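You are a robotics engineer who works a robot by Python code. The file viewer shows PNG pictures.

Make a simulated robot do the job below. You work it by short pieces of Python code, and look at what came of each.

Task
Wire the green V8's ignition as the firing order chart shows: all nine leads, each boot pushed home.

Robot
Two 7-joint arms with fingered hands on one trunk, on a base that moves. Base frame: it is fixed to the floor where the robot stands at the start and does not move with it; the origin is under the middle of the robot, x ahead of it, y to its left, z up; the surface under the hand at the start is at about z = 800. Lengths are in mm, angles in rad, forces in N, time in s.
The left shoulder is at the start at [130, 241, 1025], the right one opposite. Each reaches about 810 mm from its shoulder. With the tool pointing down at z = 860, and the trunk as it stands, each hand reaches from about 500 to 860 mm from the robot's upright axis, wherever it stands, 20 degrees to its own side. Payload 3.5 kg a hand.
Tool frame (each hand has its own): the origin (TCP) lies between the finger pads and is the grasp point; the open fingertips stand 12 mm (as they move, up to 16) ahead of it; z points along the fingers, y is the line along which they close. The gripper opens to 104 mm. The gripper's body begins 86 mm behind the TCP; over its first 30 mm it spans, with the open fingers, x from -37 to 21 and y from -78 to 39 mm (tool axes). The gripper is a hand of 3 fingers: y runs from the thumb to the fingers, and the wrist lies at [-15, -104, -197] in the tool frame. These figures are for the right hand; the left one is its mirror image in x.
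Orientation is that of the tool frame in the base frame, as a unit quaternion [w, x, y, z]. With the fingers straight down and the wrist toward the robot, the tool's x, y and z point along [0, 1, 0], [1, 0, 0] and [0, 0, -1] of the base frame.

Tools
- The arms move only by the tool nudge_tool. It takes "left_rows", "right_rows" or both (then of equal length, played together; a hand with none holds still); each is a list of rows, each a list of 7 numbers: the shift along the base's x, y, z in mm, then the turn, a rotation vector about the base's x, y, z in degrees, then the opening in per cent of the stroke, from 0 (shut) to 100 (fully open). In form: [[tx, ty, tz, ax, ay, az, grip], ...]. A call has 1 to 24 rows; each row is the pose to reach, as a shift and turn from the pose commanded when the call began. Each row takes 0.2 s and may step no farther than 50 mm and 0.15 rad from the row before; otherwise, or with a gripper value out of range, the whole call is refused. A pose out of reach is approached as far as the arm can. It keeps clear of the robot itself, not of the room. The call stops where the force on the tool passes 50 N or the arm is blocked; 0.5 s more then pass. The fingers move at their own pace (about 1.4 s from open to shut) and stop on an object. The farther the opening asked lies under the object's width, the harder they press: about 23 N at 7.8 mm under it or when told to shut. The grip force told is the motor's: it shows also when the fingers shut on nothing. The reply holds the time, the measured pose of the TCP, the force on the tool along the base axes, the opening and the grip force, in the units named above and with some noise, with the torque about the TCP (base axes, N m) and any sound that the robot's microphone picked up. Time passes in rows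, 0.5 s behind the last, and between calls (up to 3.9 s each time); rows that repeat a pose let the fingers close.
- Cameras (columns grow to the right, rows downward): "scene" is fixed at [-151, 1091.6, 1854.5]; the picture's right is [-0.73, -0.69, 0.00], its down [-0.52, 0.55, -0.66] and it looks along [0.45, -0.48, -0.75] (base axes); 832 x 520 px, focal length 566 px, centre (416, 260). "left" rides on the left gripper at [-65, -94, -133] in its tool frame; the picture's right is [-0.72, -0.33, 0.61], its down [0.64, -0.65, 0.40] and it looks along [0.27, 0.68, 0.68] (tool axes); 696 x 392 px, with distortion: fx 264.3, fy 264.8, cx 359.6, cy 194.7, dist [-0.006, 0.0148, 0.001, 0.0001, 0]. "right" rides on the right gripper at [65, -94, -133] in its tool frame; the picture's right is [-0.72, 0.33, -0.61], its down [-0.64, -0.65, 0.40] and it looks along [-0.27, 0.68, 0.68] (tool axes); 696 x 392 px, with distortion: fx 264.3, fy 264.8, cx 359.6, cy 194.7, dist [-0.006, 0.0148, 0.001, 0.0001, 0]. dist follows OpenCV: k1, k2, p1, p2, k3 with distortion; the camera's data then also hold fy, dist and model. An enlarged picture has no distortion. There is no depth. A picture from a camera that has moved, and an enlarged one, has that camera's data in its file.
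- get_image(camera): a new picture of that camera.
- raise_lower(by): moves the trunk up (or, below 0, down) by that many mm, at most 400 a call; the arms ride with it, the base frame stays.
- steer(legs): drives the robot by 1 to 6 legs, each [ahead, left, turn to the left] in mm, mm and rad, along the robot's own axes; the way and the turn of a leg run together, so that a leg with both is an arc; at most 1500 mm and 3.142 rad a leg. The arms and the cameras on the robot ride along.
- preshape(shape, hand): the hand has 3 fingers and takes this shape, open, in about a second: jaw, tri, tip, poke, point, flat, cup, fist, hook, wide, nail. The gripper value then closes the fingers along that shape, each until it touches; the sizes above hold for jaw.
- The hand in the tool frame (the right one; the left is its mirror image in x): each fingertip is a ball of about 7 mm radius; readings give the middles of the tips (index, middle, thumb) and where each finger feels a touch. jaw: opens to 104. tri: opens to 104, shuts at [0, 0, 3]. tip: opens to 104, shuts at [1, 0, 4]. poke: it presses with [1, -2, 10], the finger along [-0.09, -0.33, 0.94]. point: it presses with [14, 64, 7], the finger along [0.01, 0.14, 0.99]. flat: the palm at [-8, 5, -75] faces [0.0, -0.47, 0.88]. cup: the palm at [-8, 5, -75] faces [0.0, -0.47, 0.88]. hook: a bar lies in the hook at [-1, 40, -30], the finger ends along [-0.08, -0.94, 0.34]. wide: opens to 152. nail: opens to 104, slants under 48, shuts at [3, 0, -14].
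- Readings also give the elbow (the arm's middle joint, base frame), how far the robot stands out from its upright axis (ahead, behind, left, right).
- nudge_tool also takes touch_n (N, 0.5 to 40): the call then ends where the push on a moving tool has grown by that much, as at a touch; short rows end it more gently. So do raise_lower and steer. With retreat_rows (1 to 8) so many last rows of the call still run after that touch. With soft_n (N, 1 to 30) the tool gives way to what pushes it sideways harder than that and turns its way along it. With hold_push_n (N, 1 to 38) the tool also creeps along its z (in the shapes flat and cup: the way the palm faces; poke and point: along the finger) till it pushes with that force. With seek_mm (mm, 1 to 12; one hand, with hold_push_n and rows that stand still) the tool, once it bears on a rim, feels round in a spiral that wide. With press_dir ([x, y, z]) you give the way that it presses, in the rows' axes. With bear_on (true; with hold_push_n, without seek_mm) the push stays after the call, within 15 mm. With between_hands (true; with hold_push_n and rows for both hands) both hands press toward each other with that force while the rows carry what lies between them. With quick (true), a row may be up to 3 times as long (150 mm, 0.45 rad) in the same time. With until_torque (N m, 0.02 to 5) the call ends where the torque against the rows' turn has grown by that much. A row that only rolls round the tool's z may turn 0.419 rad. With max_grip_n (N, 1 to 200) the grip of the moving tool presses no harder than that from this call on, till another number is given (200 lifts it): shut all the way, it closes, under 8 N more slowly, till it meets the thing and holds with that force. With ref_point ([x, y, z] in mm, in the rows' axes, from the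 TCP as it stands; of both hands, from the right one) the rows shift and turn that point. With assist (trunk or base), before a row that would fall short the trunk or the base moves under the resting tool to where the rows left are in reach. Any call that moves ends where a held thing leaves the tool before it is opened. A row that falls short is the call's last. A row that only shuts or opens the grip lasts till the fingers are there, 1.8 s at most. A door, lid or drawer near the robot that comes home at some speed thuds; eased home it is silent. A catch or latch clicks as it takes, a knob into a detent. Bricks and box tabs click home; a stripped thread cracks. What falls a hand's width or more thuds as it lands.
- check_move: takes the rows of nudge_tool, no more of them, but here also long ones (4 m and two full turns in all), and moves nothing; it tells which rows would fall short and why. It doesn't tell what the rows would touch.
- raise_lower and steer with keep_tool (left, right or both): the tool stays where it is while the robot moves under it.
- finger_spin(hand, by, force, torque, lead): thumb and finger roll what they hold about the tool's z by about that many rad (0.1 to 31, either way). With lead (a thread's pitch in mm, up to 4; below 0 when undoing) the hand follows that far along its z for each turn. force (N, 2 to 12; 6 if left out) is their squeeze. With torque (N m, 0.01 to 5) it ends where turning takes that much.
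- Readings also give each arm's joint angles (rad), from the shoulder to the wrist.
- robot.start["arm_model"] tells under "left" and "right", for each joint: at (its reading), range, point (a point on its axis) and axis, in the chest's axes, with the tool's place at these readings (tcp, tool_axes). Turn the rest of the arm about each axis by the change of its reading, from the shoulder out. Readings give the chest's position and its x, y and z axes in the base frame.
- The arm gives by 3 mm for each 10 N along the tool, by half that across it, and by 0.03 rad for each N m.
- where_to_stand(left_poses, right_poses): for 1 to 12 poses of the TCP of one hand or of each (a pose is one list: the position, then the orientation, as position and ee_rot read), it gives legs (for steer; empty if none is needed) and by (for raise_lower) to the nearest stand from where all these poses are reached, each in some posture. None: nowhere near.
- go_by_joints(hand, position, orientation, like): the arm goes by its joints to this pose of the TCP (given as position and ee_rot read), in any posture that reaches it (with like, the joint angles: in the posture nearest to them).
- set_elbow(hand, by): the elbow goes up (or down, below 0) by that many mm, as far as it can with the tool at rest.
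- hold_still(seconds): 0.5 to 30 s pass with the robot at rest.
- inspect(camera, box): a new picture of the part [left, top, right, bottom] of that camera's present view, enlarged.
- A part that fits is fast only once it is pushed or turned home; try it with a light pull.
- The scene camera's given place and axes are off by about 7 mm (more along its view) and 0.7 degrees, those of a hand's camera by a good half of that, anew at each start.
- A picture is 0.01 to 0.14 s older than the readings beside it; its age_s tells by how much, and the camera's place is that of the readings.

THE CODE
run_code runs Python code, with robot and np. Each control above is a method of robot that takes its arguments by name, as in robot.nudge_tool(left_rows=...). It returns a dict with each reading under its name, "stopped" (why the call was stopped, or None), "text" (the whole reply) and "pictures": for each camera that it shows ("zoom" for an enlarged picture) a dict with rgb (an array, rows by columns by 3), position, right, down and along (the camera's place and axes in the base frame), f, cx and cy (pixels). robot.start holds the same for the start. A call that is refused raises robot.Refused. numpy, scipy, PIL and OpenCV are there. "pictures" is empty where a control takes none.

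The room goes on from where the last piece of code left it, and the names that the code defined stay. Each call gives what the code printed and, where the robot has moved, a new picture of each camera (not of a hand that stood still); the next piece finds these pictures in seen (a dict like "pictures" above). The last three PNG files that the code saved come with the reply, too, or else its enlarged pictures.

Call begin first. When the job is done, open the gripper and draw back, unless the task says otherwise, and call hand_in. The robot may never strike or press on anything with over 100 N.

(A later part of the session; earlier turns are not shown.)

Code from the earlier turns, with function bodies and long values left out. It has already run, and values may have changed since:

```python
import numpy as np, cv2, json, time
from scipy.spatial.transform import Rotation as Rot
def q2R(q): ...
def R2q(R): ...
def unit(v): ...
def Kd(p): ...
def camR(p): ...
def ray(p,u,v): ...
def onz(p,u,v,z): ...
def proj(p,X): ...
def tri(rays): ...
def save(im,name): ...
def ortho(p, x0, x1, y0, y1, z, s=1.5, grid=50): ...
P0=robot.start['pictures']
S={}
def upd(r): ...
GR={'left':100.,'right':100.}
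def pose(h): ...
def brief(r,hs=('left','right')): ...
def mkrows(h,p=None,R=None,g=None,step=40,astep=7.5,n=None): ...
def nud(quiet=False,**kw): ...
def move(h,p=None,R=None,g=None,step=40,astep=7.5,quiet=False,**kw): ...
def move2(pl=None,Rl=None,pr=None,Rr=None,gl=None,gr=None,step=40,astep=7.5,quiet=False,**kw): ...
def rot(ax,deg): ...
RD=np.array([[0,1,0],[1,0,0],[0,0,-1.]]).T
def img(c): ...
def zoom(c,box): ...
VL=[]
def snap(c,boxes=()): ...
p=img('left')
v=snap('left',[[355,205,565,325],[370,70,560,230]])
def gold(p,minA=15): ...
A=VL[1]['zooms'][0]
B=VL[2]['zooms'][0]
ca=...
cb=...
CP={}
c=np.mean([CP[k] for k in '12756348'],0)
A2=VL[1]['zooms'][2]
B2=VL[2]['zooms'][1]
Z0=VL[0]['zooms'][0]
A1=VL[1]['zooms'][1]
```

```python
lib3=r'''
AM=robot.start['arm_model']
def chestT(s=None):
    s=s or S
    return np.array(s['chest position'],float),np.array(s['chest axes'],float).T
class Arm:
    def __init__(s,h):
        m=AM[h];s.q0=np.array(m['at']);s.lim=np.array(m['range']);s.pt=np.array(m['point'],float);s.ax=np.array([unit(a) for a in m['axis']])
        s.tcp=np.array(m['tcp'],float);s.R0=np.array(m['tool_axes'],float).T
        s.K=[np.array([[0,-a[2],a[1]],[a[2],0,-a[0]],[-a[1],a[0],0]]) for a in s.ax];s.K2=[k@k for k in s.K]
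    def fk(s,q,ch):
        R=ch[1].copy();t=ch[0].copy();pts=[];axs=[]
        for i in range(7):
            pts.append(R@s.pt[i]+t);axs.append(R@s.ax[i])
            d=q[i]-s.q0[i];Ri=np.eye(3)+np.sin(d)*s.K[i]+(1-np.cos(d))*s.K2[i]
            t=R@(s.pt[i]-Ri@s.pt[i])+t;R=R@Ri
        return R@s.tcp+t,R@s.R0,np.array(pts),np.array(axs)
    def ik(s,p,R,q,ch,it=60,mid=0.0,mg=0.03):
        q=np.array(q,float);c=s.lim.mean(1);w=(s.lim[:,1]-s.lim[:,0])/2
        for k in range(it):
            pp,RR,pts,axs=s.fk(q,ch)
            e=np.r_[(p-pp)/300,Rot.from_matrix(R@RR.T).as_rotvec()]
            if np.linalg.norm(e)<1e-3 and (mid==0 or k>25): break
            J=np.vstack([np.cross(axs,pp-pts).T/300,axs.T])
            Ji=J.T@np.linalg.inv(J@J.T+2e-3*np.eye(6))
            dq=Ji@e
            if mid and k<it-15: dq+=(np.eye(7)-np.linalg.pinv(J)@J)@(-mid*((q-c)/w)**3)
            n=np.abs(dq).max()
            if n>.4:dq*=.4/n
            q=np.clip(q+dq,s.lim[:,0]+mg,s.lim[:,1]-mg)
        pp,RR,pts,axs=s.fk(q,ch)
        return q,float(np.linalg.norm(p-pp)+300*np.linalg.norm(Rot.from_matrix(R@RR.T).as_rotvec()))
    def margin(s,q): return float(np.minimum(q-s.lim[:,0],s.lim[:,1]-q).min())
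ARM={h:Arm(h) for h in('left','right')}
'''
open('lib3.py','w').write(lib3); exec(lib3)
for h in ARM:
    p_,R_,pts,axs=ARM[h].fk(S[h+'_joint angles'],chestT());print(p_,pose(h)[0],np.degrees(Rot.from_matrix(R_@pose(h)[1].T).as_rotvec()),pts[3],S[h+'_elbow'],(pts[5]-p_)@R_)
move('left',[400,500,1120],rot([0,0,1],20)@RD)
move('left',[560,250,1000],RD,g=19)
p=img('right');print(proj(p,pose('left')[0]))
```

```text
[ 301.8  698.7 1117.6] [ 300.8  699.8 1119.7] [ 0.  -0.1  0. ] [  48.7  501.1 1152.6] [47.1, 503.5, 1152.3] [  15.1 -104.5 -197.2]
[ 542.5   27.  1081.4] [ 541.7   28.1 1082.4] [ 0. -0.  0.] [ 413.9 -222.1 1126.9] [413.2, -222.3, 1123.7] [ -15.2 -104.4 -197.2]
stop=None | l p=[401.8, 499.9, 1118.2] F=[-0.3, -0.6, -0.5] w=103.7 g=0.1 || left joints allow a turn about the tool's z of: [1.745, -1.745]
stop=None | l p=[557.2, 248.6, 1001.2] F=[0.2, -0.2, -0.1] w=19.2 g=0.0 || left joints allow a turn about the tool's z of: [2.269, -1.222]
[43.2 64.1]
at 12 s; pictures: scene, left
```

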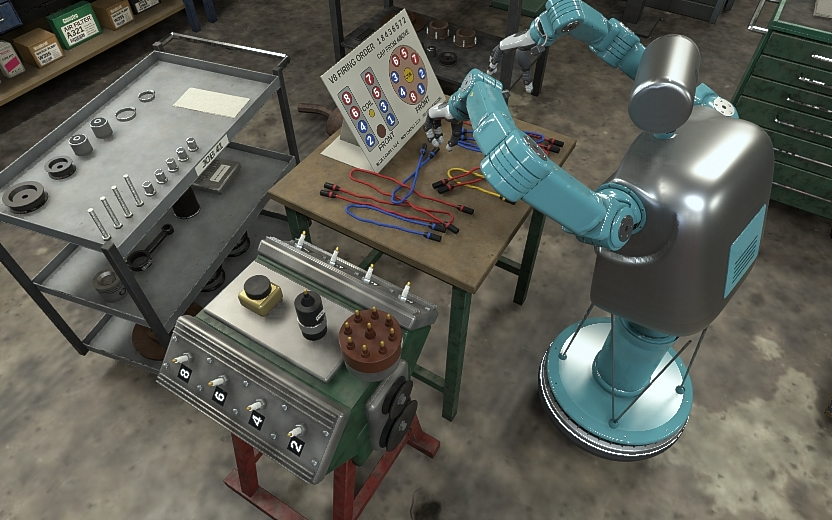

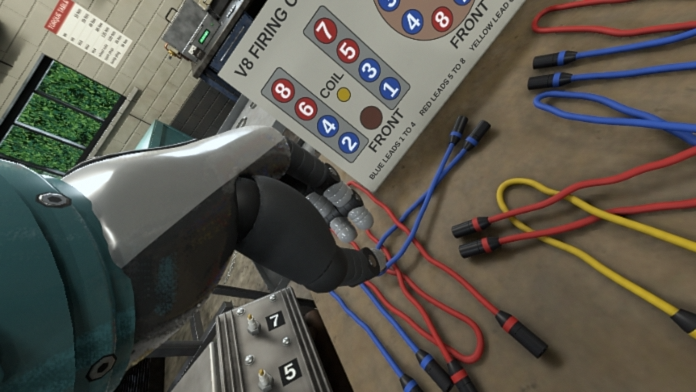

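```python
def frame(x=None,y=None,z=None,first='x'):
    if x is not None and z is not None:
        if first=='x': x=unit(x);z=unit(np.array(z,float)-x*(x@np.array(z,float)))
        else: z=unit(z);x=unit(np.array(x,float)-z*(z@np.array(x,float)))
        return np.array([x,np.cross(z,x),z]).T
pc=P0['scene']['position'];pt=np.array([560,430,1100.])
Rt=frame(x=pt-pc,z=[.9,.4,0.1])
rows=mkrows('left',pt,Rt)
print(robot.check_move(left_rows=rows)['text'])
r=move('left',pt,Rt)
uv=proj(P0['scene'],pose('left')[0]-pose('left')[1][:,2]*70)
z=zoom('scene',[uv[0]-70,uv[1]-44,uv[0]+70,uv[1]+44]);save(z['rgb'],'a.png');print(z['f'],S['left_fingertips'])
```

```text
left hand would fall short: row 15, 16, 17, 18, 19, 20, 21, 22, 23, 24 (row 15: joint 4, 7 at its end (1 is at the shoulder); short by 8.0 mm and 0.122 rad; another posture of the arm reaches the last pose; with assist the robot looks for a place from which the rows are in reach)
left fingertips at the last pose, as now bent (base frame): [[559.0, 446.0, 1094.0], [569.0, 438.0, 1082.0], [567.0, 423.0, 1112.0]]
stop=None | l p=[562.8, 364.4, 1062.7] F=[-0.7, 0.0, 0.8] w=18.9 g=0.0 || left hand out of reach, approached as far as the arm can: row 16 (row 16: joint 4, 7 at its end (1 is at the shoulder); short by 8.0 mm and 0.122 rad) / left joints allow a turn about the tool's z of: [0.0, 0.0]
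3346.4 [[-6.4, 16.6, 4.1], [10.9, 17.6, 3.5], [-0.3, -18.3, 2.2]]
at 16 s; pictures: scene, left, a.png
```

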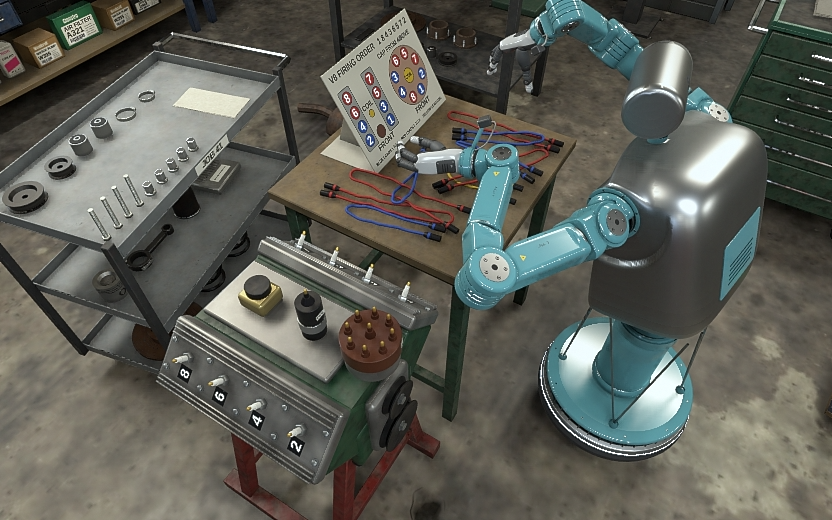

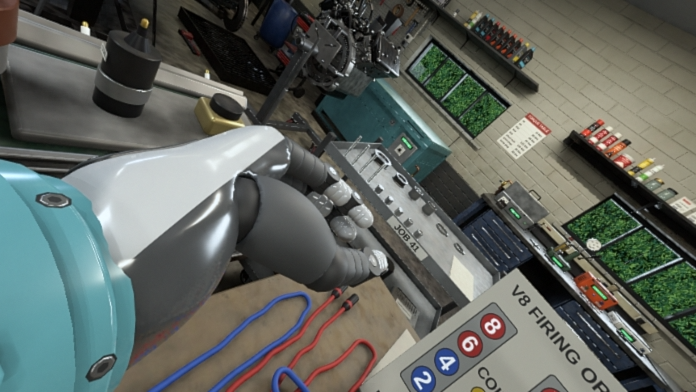

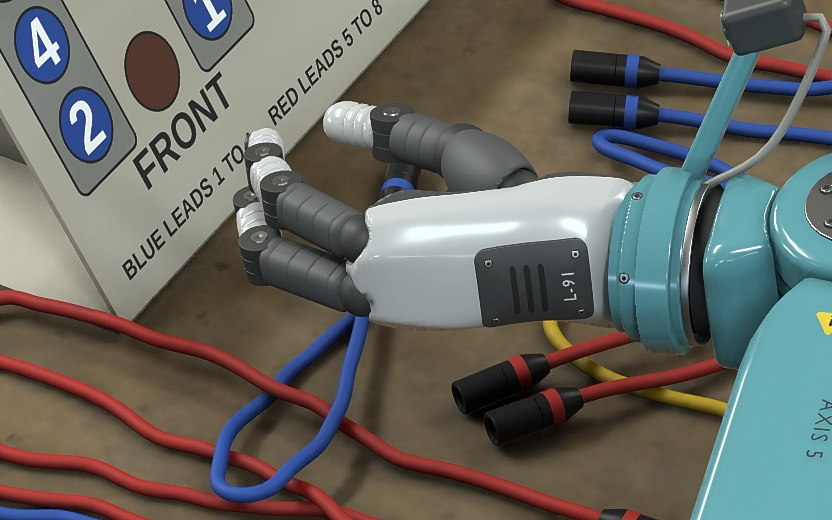

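```python
def chk(h,p=None,R=None,g=None):
    rows=mkrows(h,p,R,g)
    if len(rows)>24: rows=mkrows(h,p,R,g,n=24)
    t=robot.check_move(**{h+'_rows':rows})['text']
    return ('fall short' not in t),t
def smove(h,p=None,R=None,g=None,**kw):
    ok,t=chk(h,p,R,g)
    if not ok:
        print('NOT MOVED:',t.split('\n')[0]); return None
    return move(h,p,R,g,**kw)
smove('left',[600,280,1060],RD)
# right hand in the 'glass' pose: tool x up
Rg=frame(x=[0,0,1],z=[np.cos(.6),np.sin(.6),0])
Rm=frame(x=[0,1,1],z=[0,1,-1])
print(chk('right',[600,-30,1010],Rm))
```

```text
stop=None | l p=[599.4, 280.6, 1060.7] F=[-0.9, 0.1, 1.5] w=18.9 g=0.0 || left joints allow a turn about the tool's z of: [1.571, -1.047]
(True, 'every row is in reach\nright fingertips at the last pose, as now bent (base frame): [[659.0, -23.0, 1012.0], [660.0, -35.0, 999.0], [542.0, -28.0, 1009.0]]')
at 19 s; pictures: scene, left
```

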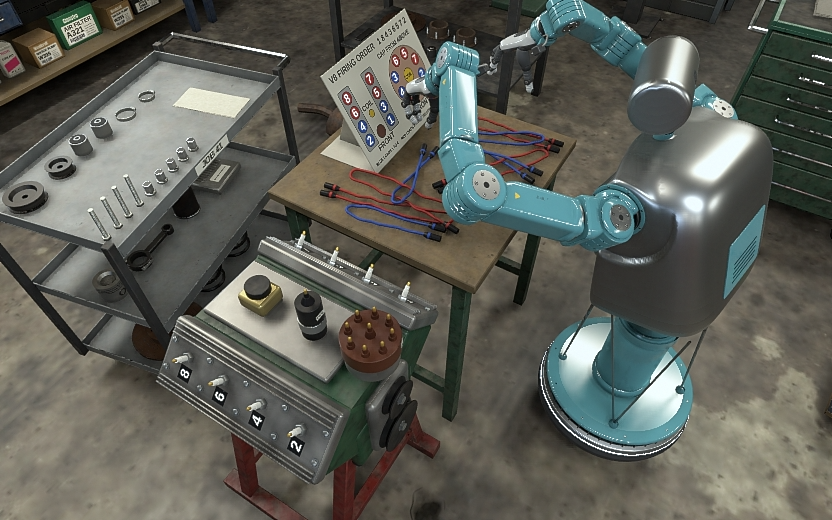

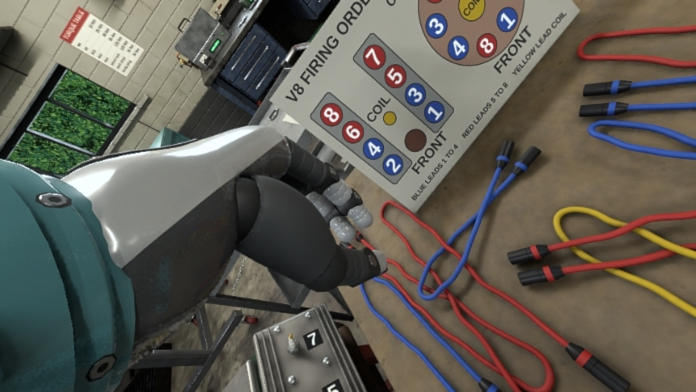

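```python
smove('left',[560,330,960],rot([1,0,0],-40)@RD)
Rr=rot([0,0,1],45)@Rm
smove('right',[600,90,1090],Rr)
p=img('right');print(p['position'],proj(p,pose('left')[0]),(p['position']-pose('left')[0])@pose('left')[1])
```

```text
stop=None | l p=[560.0, 328.6, 960.2] F=[-0.8, -0.8, 0.3] w=18.9 g=0.1 || left joints allow a turn about the tool's z of: [1.047, -2.443]
stop=None | r p=[603.2, 91.3, 1089.0] F=[0.7, 0.4, 0.0] w=103.7 g=0.0 || right joints allow a turn about the tool's z of: [0.873, -0.349]
[ 568.8  -10.1 1229.7] [274.1 197.4] [-433.5    7.8    8.2]
at 23 s; pictures: scene, right, left
```

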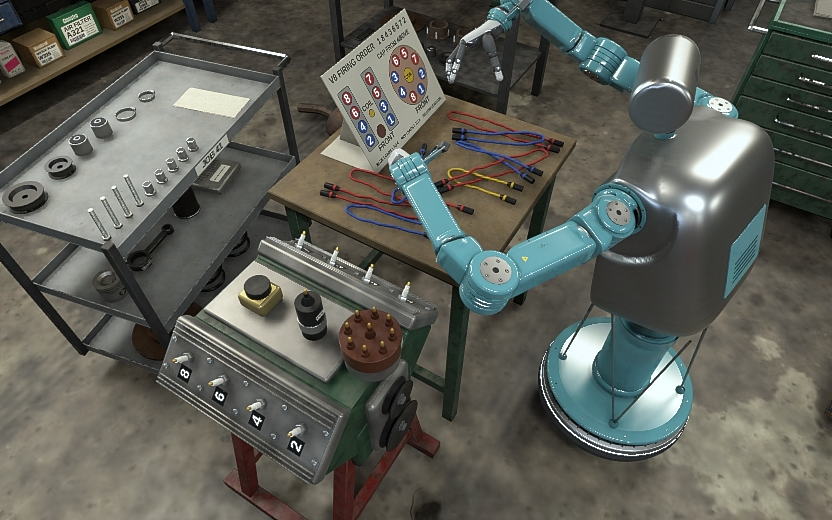

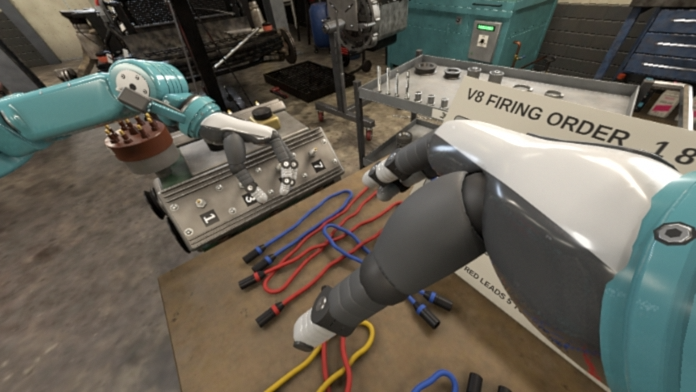

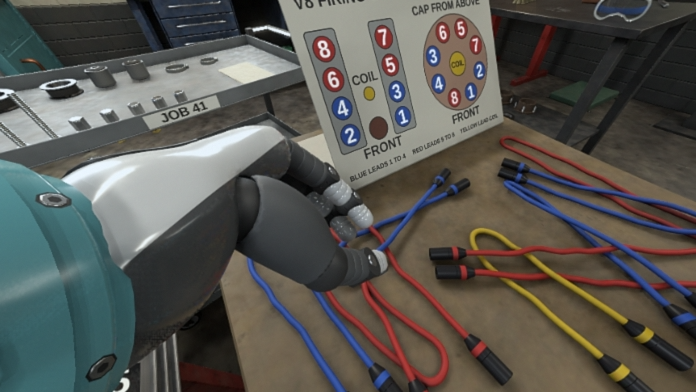

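```python
def plane(p,o,eu,ev,u0,u1,v0,v1,s=3,grid=10,lab=20):
    W=int((u1-u0)*s);H=int((v1-v0)*s)
    U,V=np.meshgrid(u0+(np.arange(W)+.5)/s,v0+(np.arange(H)+.5)/s)
    P=np.array(o)+U.reshape(-1,1)*np.array(eu)+V.reshape(-1,1)*np.array(ev)
    Xc=(P-np.array(p['position']))@camR(p)
    K,d=Kd(p); zc=np.maximum(Xc[:,2],1e-3); a=Xc[:,0]/zc;b=Xc[:,1]/zc;r2=np.minimum(a*a+b*b,9)
    f=1+d[0]*r2+d[1]*r2*r2
    u=K[0,0]*(a*f+2*d[2]*a*b+d[3]*(r2+2*a*a))+K[0,2]; v=K[1,1]*(b*f+d[2]*(r2+2*b*b)+2*d[3]*a*b)+K[1,2]
    im=cv2.remap(p['rgb'],u.reshape(H,W).astype(np.float32),v.reshape(H,W).astype(np.float32),cv2.INTER_CUBIC).copy()
    if grid:
        ov=im.copy()
        for a in range(int(np.ceil(u0/grid))*grid,int(u1)+1,grid):
            c=int((a-u0)*s);cv2.line(ov,(c,0),(c,H),(255,255,0) if a==0 else (255,255,255),1)
        for a in range(int(np.ceil(v0/grid))*grid,int(v1)+1,grid):
            c=int((a-v0)*s);cv2.line(ov,(0,c),(W,c),(255,255,0) if a==0 else (255,255,255),1)
        im=cv2.addWeighted(im,.78,ov,.22,0)
        for a in range(int(np.ceil(u0/lab))*lab,int(u1)+1,lab): cv2.putText(im,str(a),(int((a-u0)*s)+1,11),0,.38,(0,255,255),1)
        for a in range(int(np.ceil(v0/lab))*lab,int(v1)+1,lab): cv2.putText(im,str(a),(1,int((a-v0)*s)-1),0,.38,(255,255,0),1)
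    return im
def zat(c,X,w=120,p=None):
    p=p or img(c);uv=proj(p,X);W,H=(832,520) if c=='scene' else (696,392)
    h=w*H/W
    u=np.clip(uv[0],w/2,W-w/2);v=np.clip(uv[1],h/2,H-h/2)
    return zoom(c,[u-w/2,v-h/2,u+w/2,v+h/2])
ims=[]
for sh in ['jaw','tri','tip']:
    if sh!='jaw':
        upd(robot.preshape(shape=sh,hand='left'))
        nud(left_rows=[[0,0,0,0,0,0,19]]*2)
    pl,Rl=pose('left');print(sh,S['left_fingertips'])
    z=zat('right',pl-Rl[:,2]*45-Rl[:,1]*5,190)
    ims.append(plane(z,pl,Rl[:,1],Rl[:,2],-70,65,-120,25,s=3.5))
save(np.hstack(ims),'a.png')
```

```text
jaw [[-6.4, 16.6, 4.1], [10.9, 17.6, 3.5], [-0.3, -18.3, 2.2]]
stop=None | l p=[562.3, 328.9, 959.7] F=[0.9, 0.1, 0.5] w=20.8 g=0.0 || left joints allow a turn about the tool's z of: [1.047, -2.443]
tri [[-7.6, 14.0, 2.5], [8.7, 14.0, 3.1], [-0.5, -14.3, 2.0]]
stop=None | l p=[562.3, 328.9, 959.7] F=[0.5, -0.2, 0.0] w=16.9 g=0.0 || left joints allow a turn about the tool's z of: [1.047, -2.443]
tip [[0.0, 15.8, 4.1], [9.4, -3.4, -47.1], [0.4, -16.4, 3.5]]
at 29 s; pictures: scene, a.png
```

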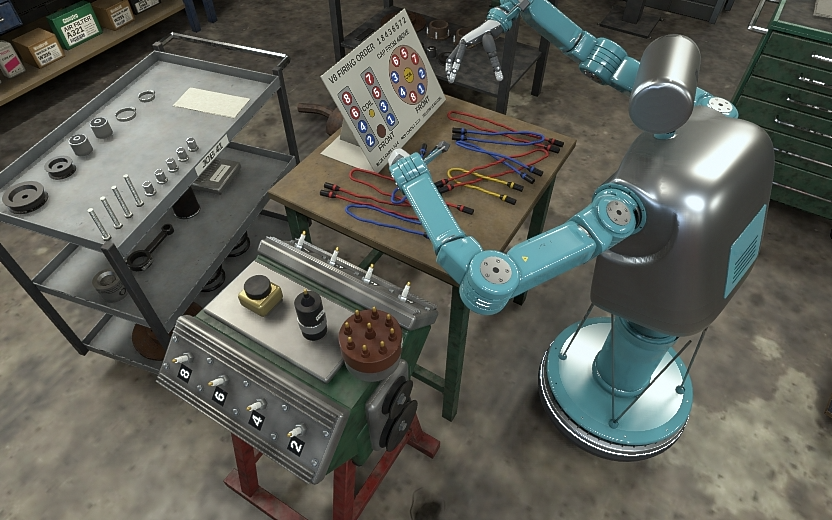

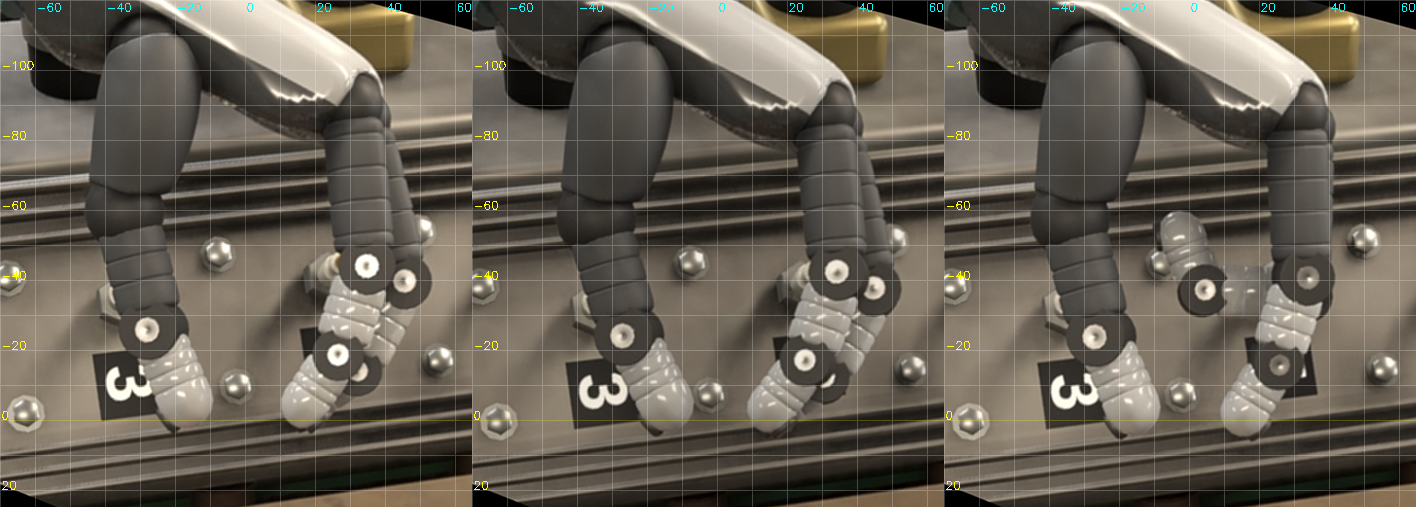

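```python
upd(robot.preshape(shape='jaw',hand='left'));GR['left']=100
smove('right',[520,-120,1040],rot([0,0,1],10)@rot([1,0,0],30)@RD)
smove('left',[520,250,1040],rot([0,0,1],-10)@rot([1,0,0],-30)@RD)
TR=[]
def trec():
    c,R=chestT();TR.append((S['trunk travel left (down, up)'][0],c,R));print(S['trunk travel left (down, up)'],c,np.degrees(np.arcsin(-R[2,0])).round(1),S['robot x, y, heading'],S['left_position'],S['stands out'])
trec()
for i in range(4):
    r=upd(robot.raise_lower(by=100));trec()
print(r['text'])
```

```text
stop=None | r p=[519.4, -120.3, 1036.6] F=[0.4, 0.4, 0.0] w=103.7 g=0.0 || right joints allow a turn about the tool's z of: [2.618, -2.618]
stop=None | l p=[518.7, 248.6, 1040.2] F=[-0.4, 0.6, 0.3] w=94.5 g=0.1 || left joints allow a turn about the tool's z of: [2.094, -2.094]
[-125.0, 629.0] [ 110.6   -0.1 1031.7] 17.9 [4.4, -4.0, 0.0] [518.7, 248.6, 1040.2] [601.0, 240.0, 587.0, 521.0]
[-225.0, 529.0] [  71.3   -0.5 1130.3] 11.4 [4.5, -4.0, 0.0] [519.4, 250.2, 1138.7] [600.0, 240.0, 571.0, 493.0]
[-325.0, 429.0] [  39.9   -0.3 1230.3] 6.3 [4.5, -4.0, 0.0] [519.6, 249.9, 1239.2] [600.0, 240.0, 556.0, 466.0]
[-425.0, 329.0] [  19.3    0.8 1328.2] 2.9 [4.4, -4.0, 0.0] [519.7, 251.4, 1339.8] [600.0, 240.0, 546.0, 447.0]
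[-525.0, 229.0] [   6.4   -0.4 1430.8] 1.0 [4.4, -4.0, 0.0] [518.7, 250.6, 1437.5] [600.0, 240.0, 541.0, 432.0]
time_s: 41.0
left_position: [518.7, 250.6, 1437.5]
left_ee_rot: [0.169, 0.739, 0.622, -0.196]
left_contact_force: [-0.7, -0.1, 0.6]
left_wrist_torque: [0.02, 0.01, 0.0]
left_grip_width: 94.5
left_grip_force: 0.0
left_shape: jaw
left_fingertips: [[-6.3, 58.4, 3.1], [10.6, 58.5, 4.1], [0.8, -59.5, 0.7]]
left_joint angles: [-0.693, 2.218, 0.864, 1.504, 2.361, -0.878, 0.319]
left_elbow: [170.1, 469.9, 1570.1]
right_position: [517.9, -119.5, 1439.1]
right_ee_rot: [-0.199, 0.619, 0.741, 0.169]
right_contact_force: [-0.6, 0.6, 0.3]
right_wrist_torque: [0.02, 0.0, 0.0]
right_grip_width: 103.7
right_grip_force: 0.0
right_shape: jaw
right_fingertips: [[5.8, 57.7, 3.1], [-10.7, 59.1, 3.3], [0.1, -59.0, 2.1]]
right_joint angles: [1.319, 0.445, -0.478, 1.614, 1.159, -1.709, 0.812]
right_elbow: [302.2, -356.2, 1384.0]
trunk travel left (down, up): [-525.0, 229.0]
robot x, y, heading: [4.4, -4.0, 0.0]
stands out: [600.0, 240.0, 541.0, 432.0]
chest position: [6.4, -0.4, 1430.8]
chest axes: [[0.9999, 0.0, -0.0171], [0.0, 1.0, 0.0], [0.0171, 0.0, 0.9999]]
at 41 s; pictures: scene, right, left
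```

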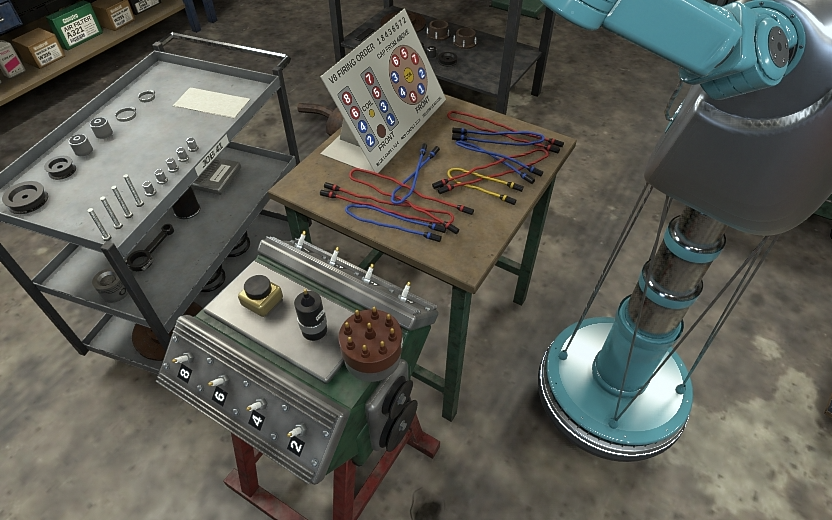

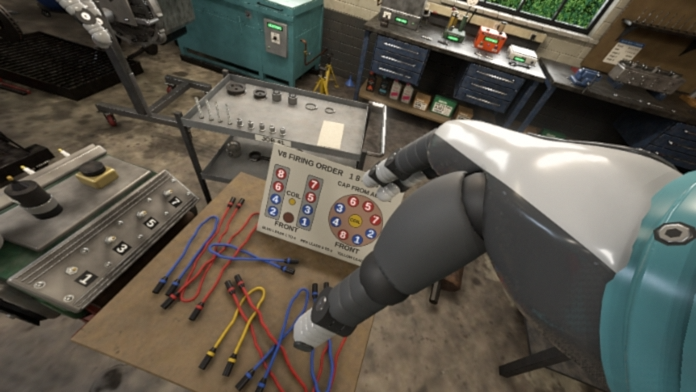

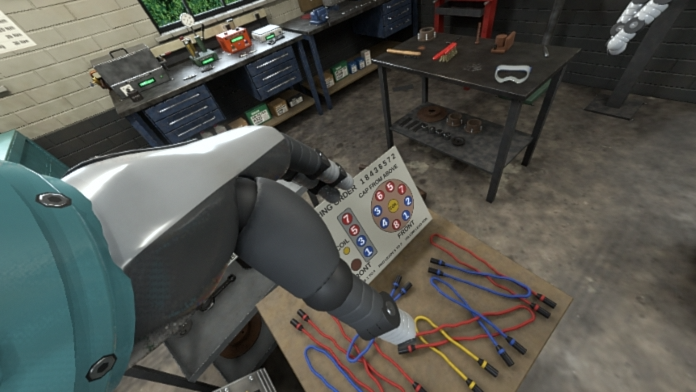

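```python
ZT0=zoom('scene',[300,100,580,275]);save(ortho(ZT0,380,950,-300,520,815,s=1.4),'a.png')
ZE0=zoom('scene',[140,220,450,490])
r=upd(robot.steer(legs=[[-60,0,0],[0,0,1.7]]));brief(r);print(S['robot x, y, heading'])
```

```text
stop=None | l p=[-389.4, 472.9, 1440.0] F=[-0.3, 0.1, 0.1] w=94.5 g=0.0 | r p=[-20.8, 530.0, 1440.0] F=[0.8, -0.3, -0.5] w=103.7 g=0.1
[-62.0, 2.7, 1.73]
at 49 s; pictures: scene, right, left, a.png
```

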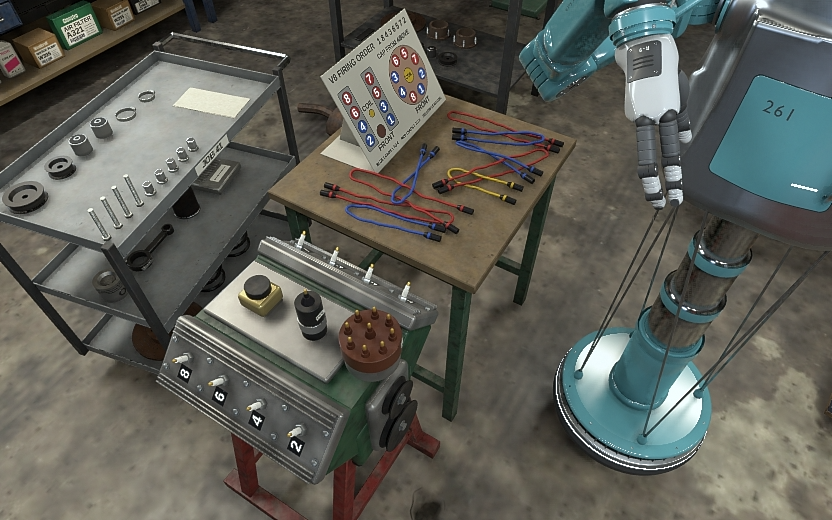

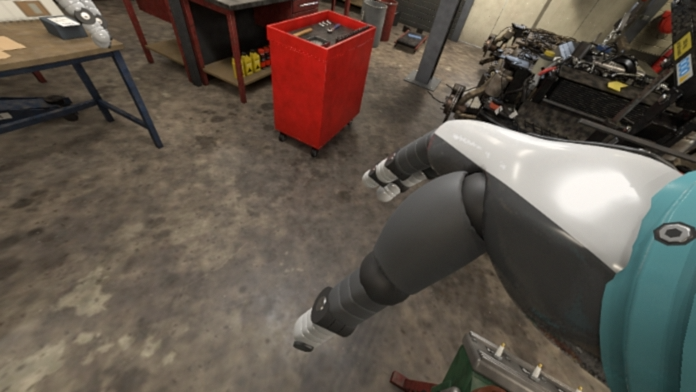

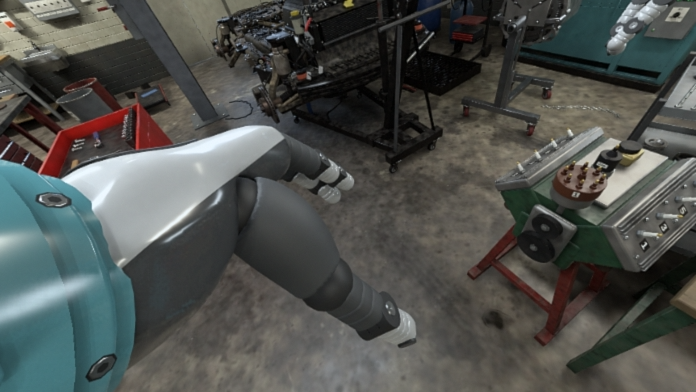

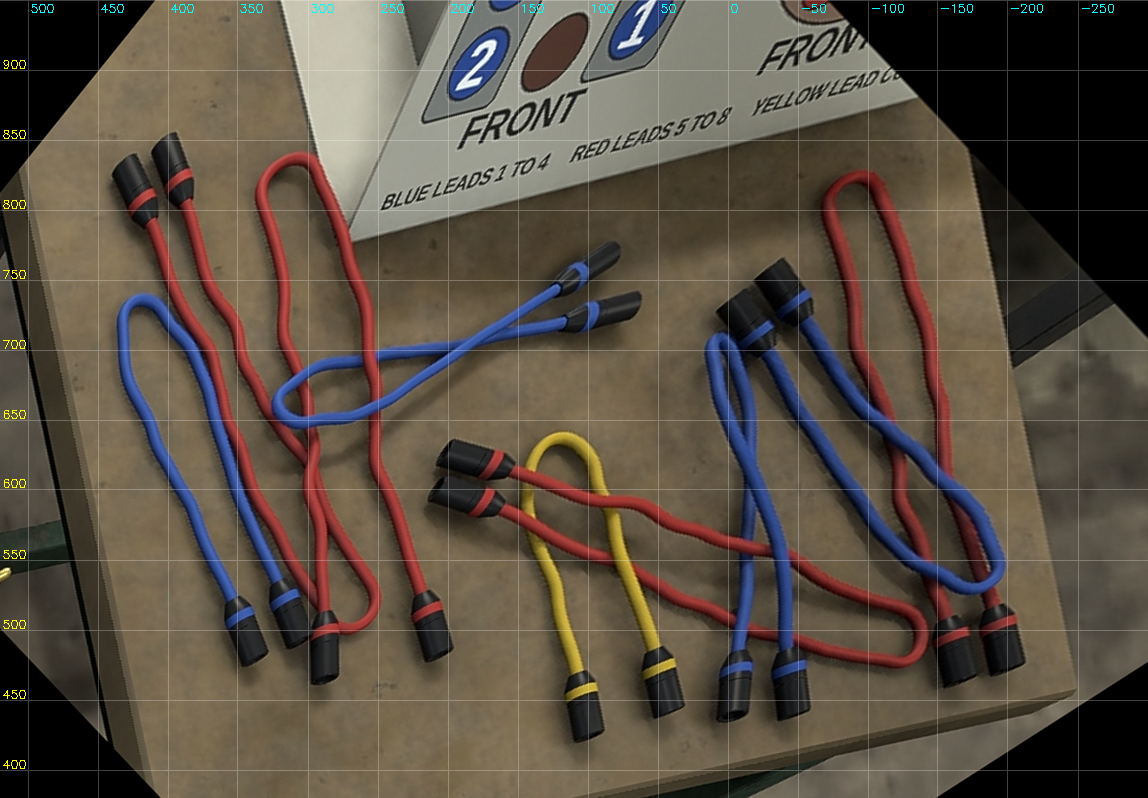

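```python
def base(): return np.array(S['robot x, y, heading'],float)
def leg(x,y,h):
    b=base();dh=(h-b[2]+np.pi)%(2*np.pi)-np.pi
    d=np.array([x-b[0],y-b[1]]);c,s=np.cos(b[2]),np.sin(b[2]);d=np.array([c*d[0]+s*d[1],-s*d[0]+c*d[1]])
    return d,dh
def drive(x,y,h,turn_first=False,**kw):
    d,dh=leg(x,y,h);legs=[]
    if turn_first:
        c,s=np.cos(dh),np.sin(dh);d=np.array([c*d[0]+s*d[1],-s*d[0]+c*d[1]])
        if abs(dh)>.01: legs.append([0,0,float(dh)])
        if np.linalg.norm(d)>3: legs.append([float(d[0]),float(d[1]),0])
    else:
        if np.linalg.norm(d)>3: legs.append([float(d[0]),float(d[1]),0])
        if abs(dh)>.01: legs.append([0,0,float(dh)])
    r=upd(robot.steer(legs=legs,**kw));brief(r);print('base',S['robot x, y, heading']);return r
YAW=np.radians(12.4)
drive(-250,597,YAW,turn_first=True)
r=upd(robot.raise_lower(by=-200));brief(r);trec()
print(S['left_joint angles'],S['right_joint angles'])
```

```text
stop=None | l p=[200.8, 949.1, 1439.8] F=[-0.3, 0.2, 0.0] w=94.5 g=0.1 | r p=[280.7, 586.1, 1440.3] F=[-0.5, -0.3, -0.2] w=103.7 g=0.0
base [-253.1, 591.2, 0.215]
stop=None | l p=[202.9, 945.8, 1239.9] F=[0.8, 0.0, 0.6] w=94.5 g=0.0 | r p=[281.8, 584.6, 1241.0] F=[0.2, 0.7, 0.3] w=103.7 g=0.0
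[-325.0, 429.0] [-211.5  598.3 1232.2] 6.2 [-246.8, 591.6, 0.216] [202.9, 945.8, 1239.9] [599.0, 240.0, 558.0, 434.0]
[-0.501, 2.136, 0.829, 1.651, 2.293, -0.883, 0.408] [1.365, 0.454, -0.417, 1.761, 1.166, -1.789, 0.894]
at 61 s; pictures: scene, right, left
```

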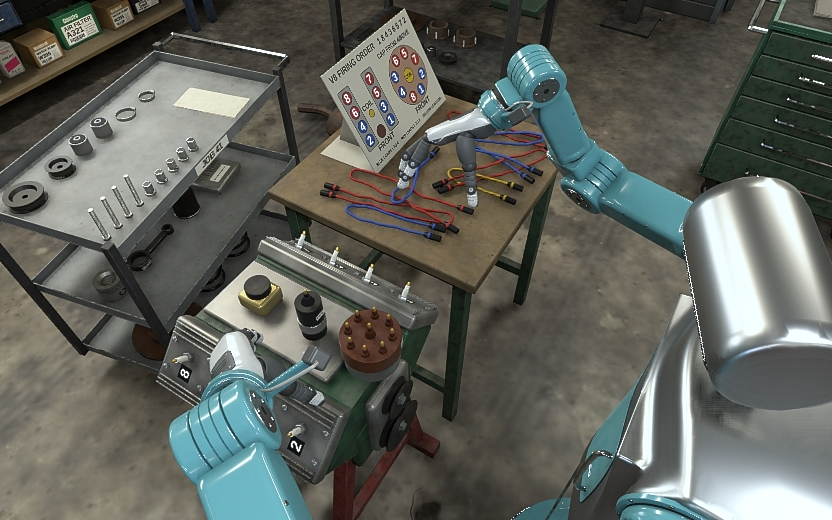

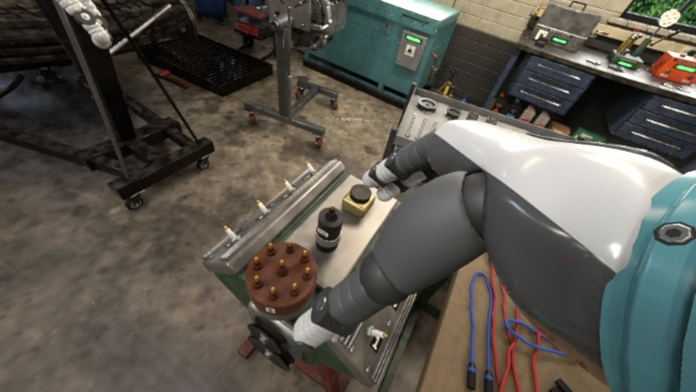

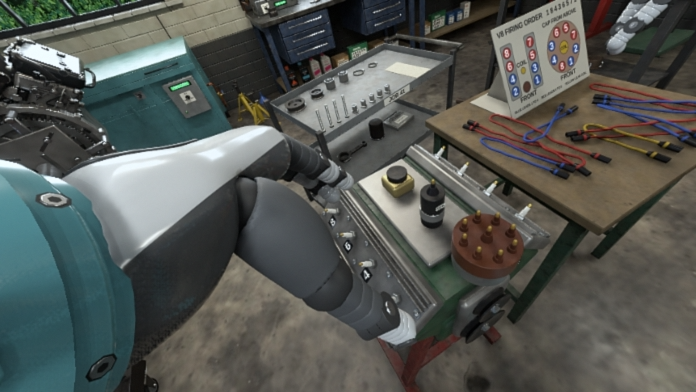

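```python
RE=rot([0,0,1],12.4);CE=np.array([319.7,722.,0])
def E(x,y,z): return CE+RE@np.array([x,y,z],float)
def toE(p): return (np.array(p)-CE)@RE
PTS={('c'+k):v.copy() for k,v in CP.items()}
PTS['coil']=np.array([460.4,753,987.8])
for i in range(4):
    PTS['p%d'%(2*i+2)]=E(44+96*i,203,855);PTS['p%d'%(2*i+1)]=E(44+96*i,-203,855)
CAM0={}
for h in('left','right'):
    p=img(h);pp,RR=pose(h)
CAM0={'right':(np.array([65,-94,-133.]),np.array([[-0.72,0.33,-0.61],[-0.64,-0.65,0.40],[-0.27,0.68,0.68]]).T),
      'left':(np.array([-65,-94,-133.]),np.array([[-0.72,-0.33,0.61],[0.64,-0.65,0.40],[0.27,0.68,0.68]]).T)}
def aim(h,R,X,uv,d):
    t,Rc=CAM0[h];v=unit([(uv[0]-359.6)/264.3,(uv[1]-194.7)/264.8,1])
    return np.array(X)-R@(t+Rc@v*d)
def ypr(yaw,tilt=0,pitch=0): return RE@rot([0,0,1],yaw)@rot([0,1,0],-pitch)@rot([1,0,0],tilt)@RD
CAL={'left':[],'right':[]}
def calview(h):
    upd(robot.hold_still(seconds=0.6))
    p=img(h);obs={}
    groups=[['c'+k for k in '12345678C'],['coil'],['p1','p3'],['p5','p7'],['p2','p4'],['p6','p8']]
    zs=[]
    for g in groups:
        X=np.array([PTS[k] for k in g])
        if ((X-p['position'])@p['along']).min()<60: continue
        uv=np.atleast_2d(proj(p,X));lo=uv.min(0)-14;hi=uv.max(0)+14
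        if hi[0]<30 or lo[0]>666 or hi[1]<30 or lo[1]>362: continue
        w=max(116,hi[0]-lo[0],(hi[1]-lo[1])*696/392);w=min(w,600)
        zs.append((g,zat(h,X.mean(0),w,p)))
    CAL[h].append(dict(pose=pose(h),full=p,zs=zs,base=base()))
smove('left',E(-100,380,1240),ypr(0,-20))
plan=[(0,30,0,(240,280),330),(0,0,0,(200,220),300),(-30,20,0,(250,230),310),(40,10,0,(220,250),300),(70,30,0,(250,300),290),(20,45,0,(180,300),330),(0,20,-20,(330,80),330),(-50,0,0,(230,200),300)]
for y,t,pi,uv,d in plan:
    R=ypr(y,t,pi);p=aim('right',R,PTS['cC'],uv,d);print(y,t,pi,toE(p))
    if p[2]<1070: print('low');continue
    if smove('right',p,R,quiet=True) is not None: calview('right')
```

```text
stop=None | l p=[141.0, 1070.7, 1241.4] F=[0.2, -0.9, 0.0] w=94.5 g=0.0 || left joints allow a turn about the tool's z of: [1.571, -2.094]
0 30 0 [   1.3 -108.7 1130.7]
0 0 0 [ -13.2  -91.5 1130.8]
-30 20 0 [ -79.1  -65.5 1107.4]
40 10 0 [  52.1  -66.  1123.4]
70 30 0 [  80.8   -5.5 1104.2]
NOT MOVED: right hand would fall short: row 2, 3, 4, 5 (row 2: the arm is stretched; short by 6.0 mm and 0.052 rad; no clear posture reaches the last pose from here; it does with the base 200.0 mm ahead and 0.0 to the left; with assist the robot looks for a place from which the rows are in reach)
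20 45 0 [ 100.2 -150.  1082. ]
0 20 -20 [-171.2  -99.7 1054.9]
low
-50 0 0 [ -91.3  -21.7 1118.5]
at 84 s; pictures: scene, right, left, 136_zoom.png, 137_zoom.png, 138_zoom.png
```

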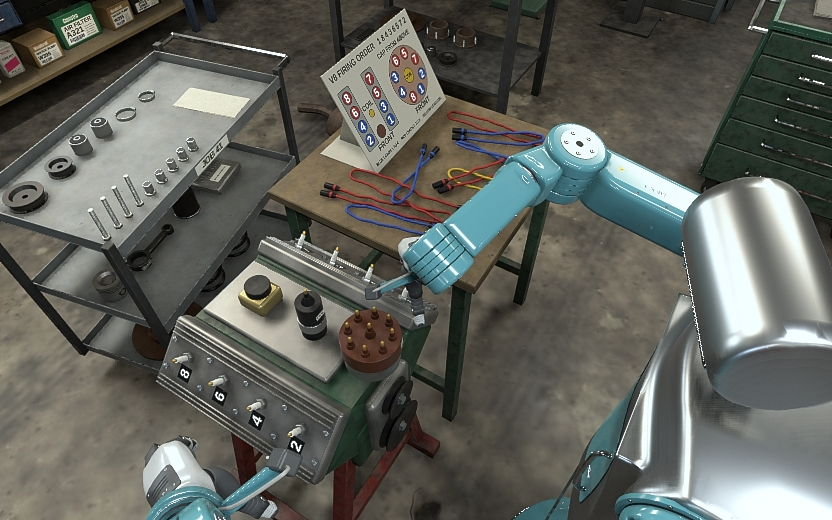

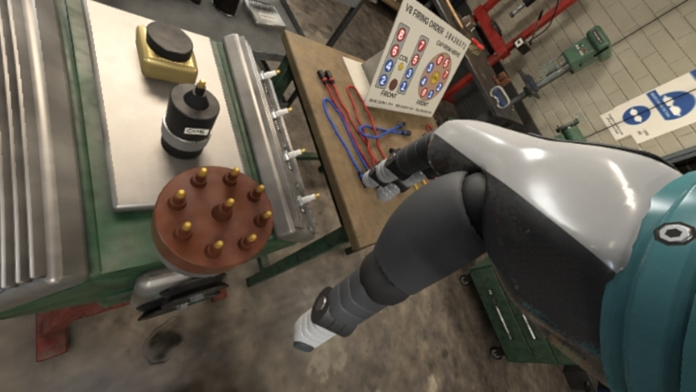

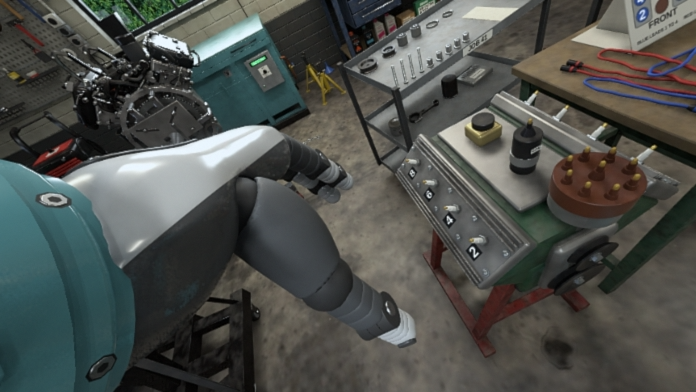

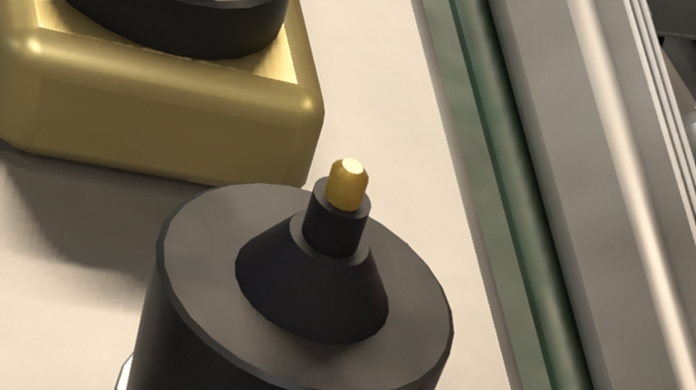

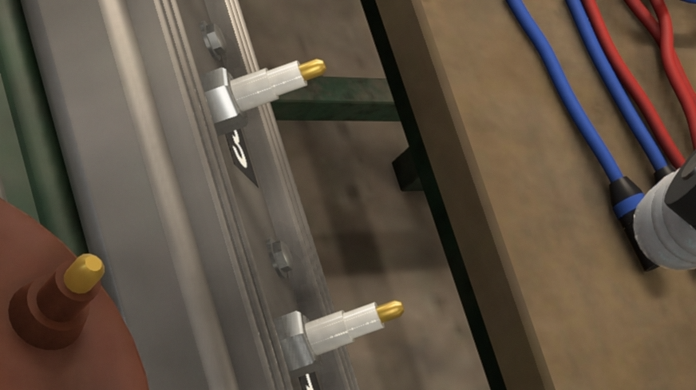

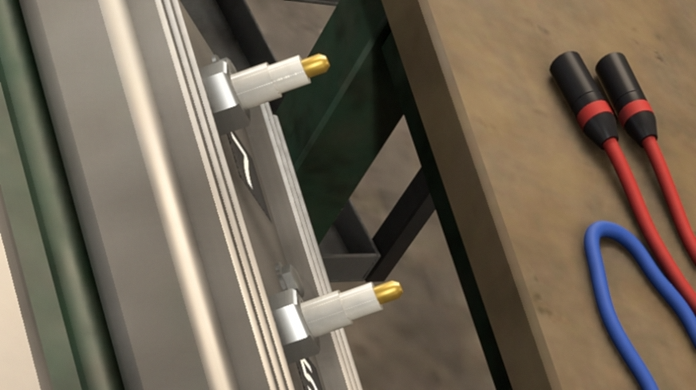

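```python
extra=[(0,-10,0,(230,200),330,('p3','p5')),(-20,-30,0,(250,230),330,('p3','p5')),(0,20,0,(240,230),430,('p4','p6'))]
for y,t,pi,uv,d,ks in extra:
    R=ypr(y,t,pi);p=aim('right',R,np.mean([PTS[k] for k in ks],0),uv,d);p[2]=max(p[2],1090);print(y,t,pi,toE(p))
    if smove('right',p,R,quiet=True) is not None: calview('right')
smove('right',E(-100,-350,1200),ypr(0,20))
for y,t,pi,uv,d in plan:
    R=ypr(-y,-t,pi);p=aim('left',R,PTS['cC'],(719-uv[0],uv[1]),d);print(y,t,pi,toE(p))
    if p[2]<1070: print('low');continue
    if smove('left',p,R,quiet=True) is not None: calview('left')
for y,t,pi,uv,d,ks in extra:
    ks=[{'p3':'p4','p5':'p6','p4':'p3','p6':'p5'}[k] for k in ks]
    R=ypr(-y,-t,pi);p=aim('left',R,np.mean([PTS[k] for k in ks],0),(719-uv[0],uv[1]),d);p[2]=max(p[2],1090);print(y,t,pi,toE(p))
    if smove('left',p,R,quiet=True) is not None: calview('left')
smove('left',E(-100,300,1200),ypr(0,-20))
save(np.zeros((8,8,3),np.uint8),'a.png')
```

```text
0 -10 0 [ 132.3 -259.8 1090. ]
-20 -30 0 [ 160.7 -149.1 1090. ]
NOT MOVED: right hand would fall short: row 2, 3, 4 (row 2: the arm is stretched; short by 11.0 mm and 0.035 rad; no clear posture reaches the last pose from here; it does with the base 200.0 mm ahead and 0.0 to the left; with assist the robot looks for a place from which the rows are in reach)
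0 20 0 [ 109.3   63.9 1090. ]
stop=None | r p=[297.5, 365.7, 1202.4] F=[-0.2, -0.1, 0.1] w=103.5 g=0.0 || right joints allow a turn about the tool's z of: [2.269, -1.92]
0 30 0 [   1.2  108.6 1130.8]
0 0 0 [ -13.3   91.4 1130.8]
NOT MOVED: left hand would fall short: row 4 (row 4: joint 1, 2 at its end (1 is at the shoulder); short by 8.0 mm and 0.157 rad; another posture of the arm reaches the last pose; with assist the robot looks for a place from which the rows are in reach)
-30 20 0 [ -79.1   65.4 1107.4]
NOT MOVED: left hand would fall short: row 5 (row 5: joint 1, 2 at its end (1 is at the shoulder); short by 14.0 mm and 0.087 rad; another posture of the arm reaches the last pose; with assist the robot looks for a place from which the rows are in reach)
40 10 0 [  52.    66.  1123.4]
NOT MOVED: left hand would fall short: row 4, 5, 6 (row 4: joint 1, 2 at its end (1 is at the shoulder); short by 12.0 mm and 0.122 rad; another posture of the arm reaches the last pose; with assist the robot looks for a place from which the rows are in reach)
70 30 0 [  80.7    5.6 1104.2]
NOT MOVED: left hand would fall short: row 4, 5, 6, 7, 8, 9, 10 (row 4: joint 1, 2 at its end (1 is at the shoulder); short by 16.0 mm and 0.122 rad; no clear posture reaches the last pose from here; it does with the base 200.0 mm ahead and 0.0 to the left; with assist the robot looks for a place from which the rows are in reach)
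20 45 0 [ 100.1  150.  1082.1]
NOT MOVED: left hand would fall short: row 3, 4 (row 3: joint 1, 2 at its end (1 is at the shoulder); short by 16.0 mm and 0.052 rad; the last pose is in reach with the trunk moved by -50.0 mm; with assist the robot looks for a place from which the rows are in reach)
0 20 -20 [-171.3   99.6 1054.9]
low
-50 0 0 [ -91.3   21.6 1118.5]
NOT MOVED: left hand would fall short: row 4, 5, 6, 7, 8 (row 4: joint 1, 2 at its end (1 is at the shoulder); short by 17.0 mm and 0.14 rad; another posture of the arm reaches the last pose; with assist the robot looks for a place from which the rows are in reach)
0 -10 0 [ 132.2  259.7 1090. ]
NOT MOVED: left hand would fall short: row 4, 5, 6 (row 4: joint 1, 2 at its end (1 is at the shoulder); short by 16.0 mm and 0.052 rad; another posture of the arm reaches the last pose; with assist the robot looks for a place from which the rows are in reach)
-20 -30 0 [ 160.6  149.  1090. ]
NOT MOVED: left hand would fall short: row 3, 4, 5, 6, 7, 8, 9 (row 3: joint 1, 2 at its end (1 is at the shoulder); short by 19.0 mm and 0.122 rad; no clear posture reaches the last pose from here; it does with the base 200.0 mm ahead and 0.0 to the left; with assist the robot looks for a place from which the rows are in reach)
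0 20 0 [ 109.2  -64.2 1090. ]
NOT MOVED: left hand would fall short: row 2, 3, 4, 5, 6 (row 2: joint 1, 2 at its end (1 is at the shoulder); short by 19.0 mm and 0.017 rad; another posture of the arm reaches the last pose; with assist the robot looks for a place from which the rows are in reach)
stop=None | l p=[159.1, 995.9, 1196.2] F=[-0.6, 0.5, 0.5] w=94.5 g=0.0 || left joints allow a turn about the tool's z of: [2.269, -2.094]
at 102 s; pictures: scene, right, left, a.png
```

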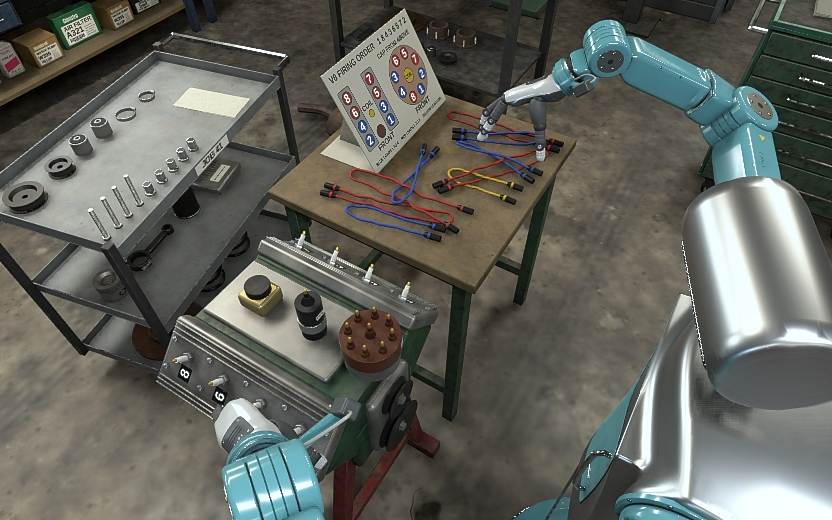

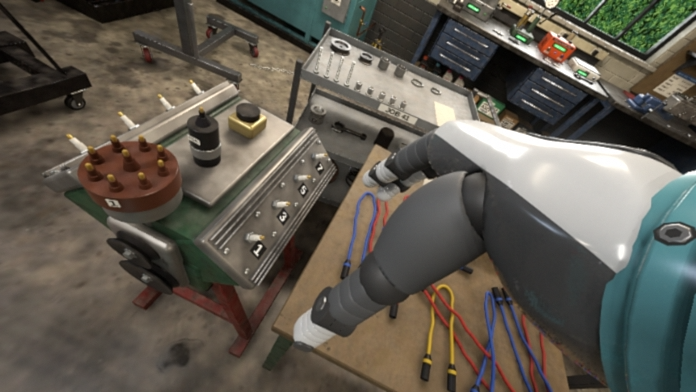

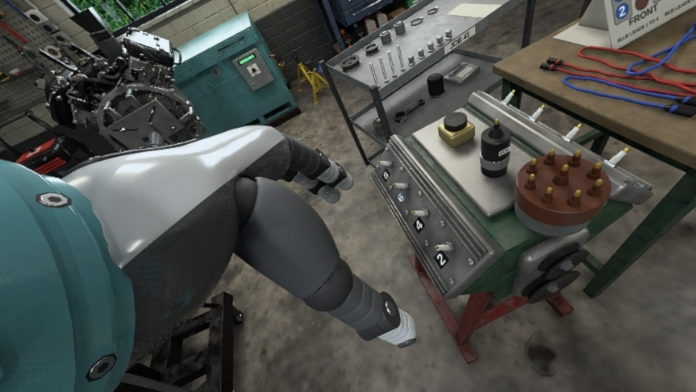

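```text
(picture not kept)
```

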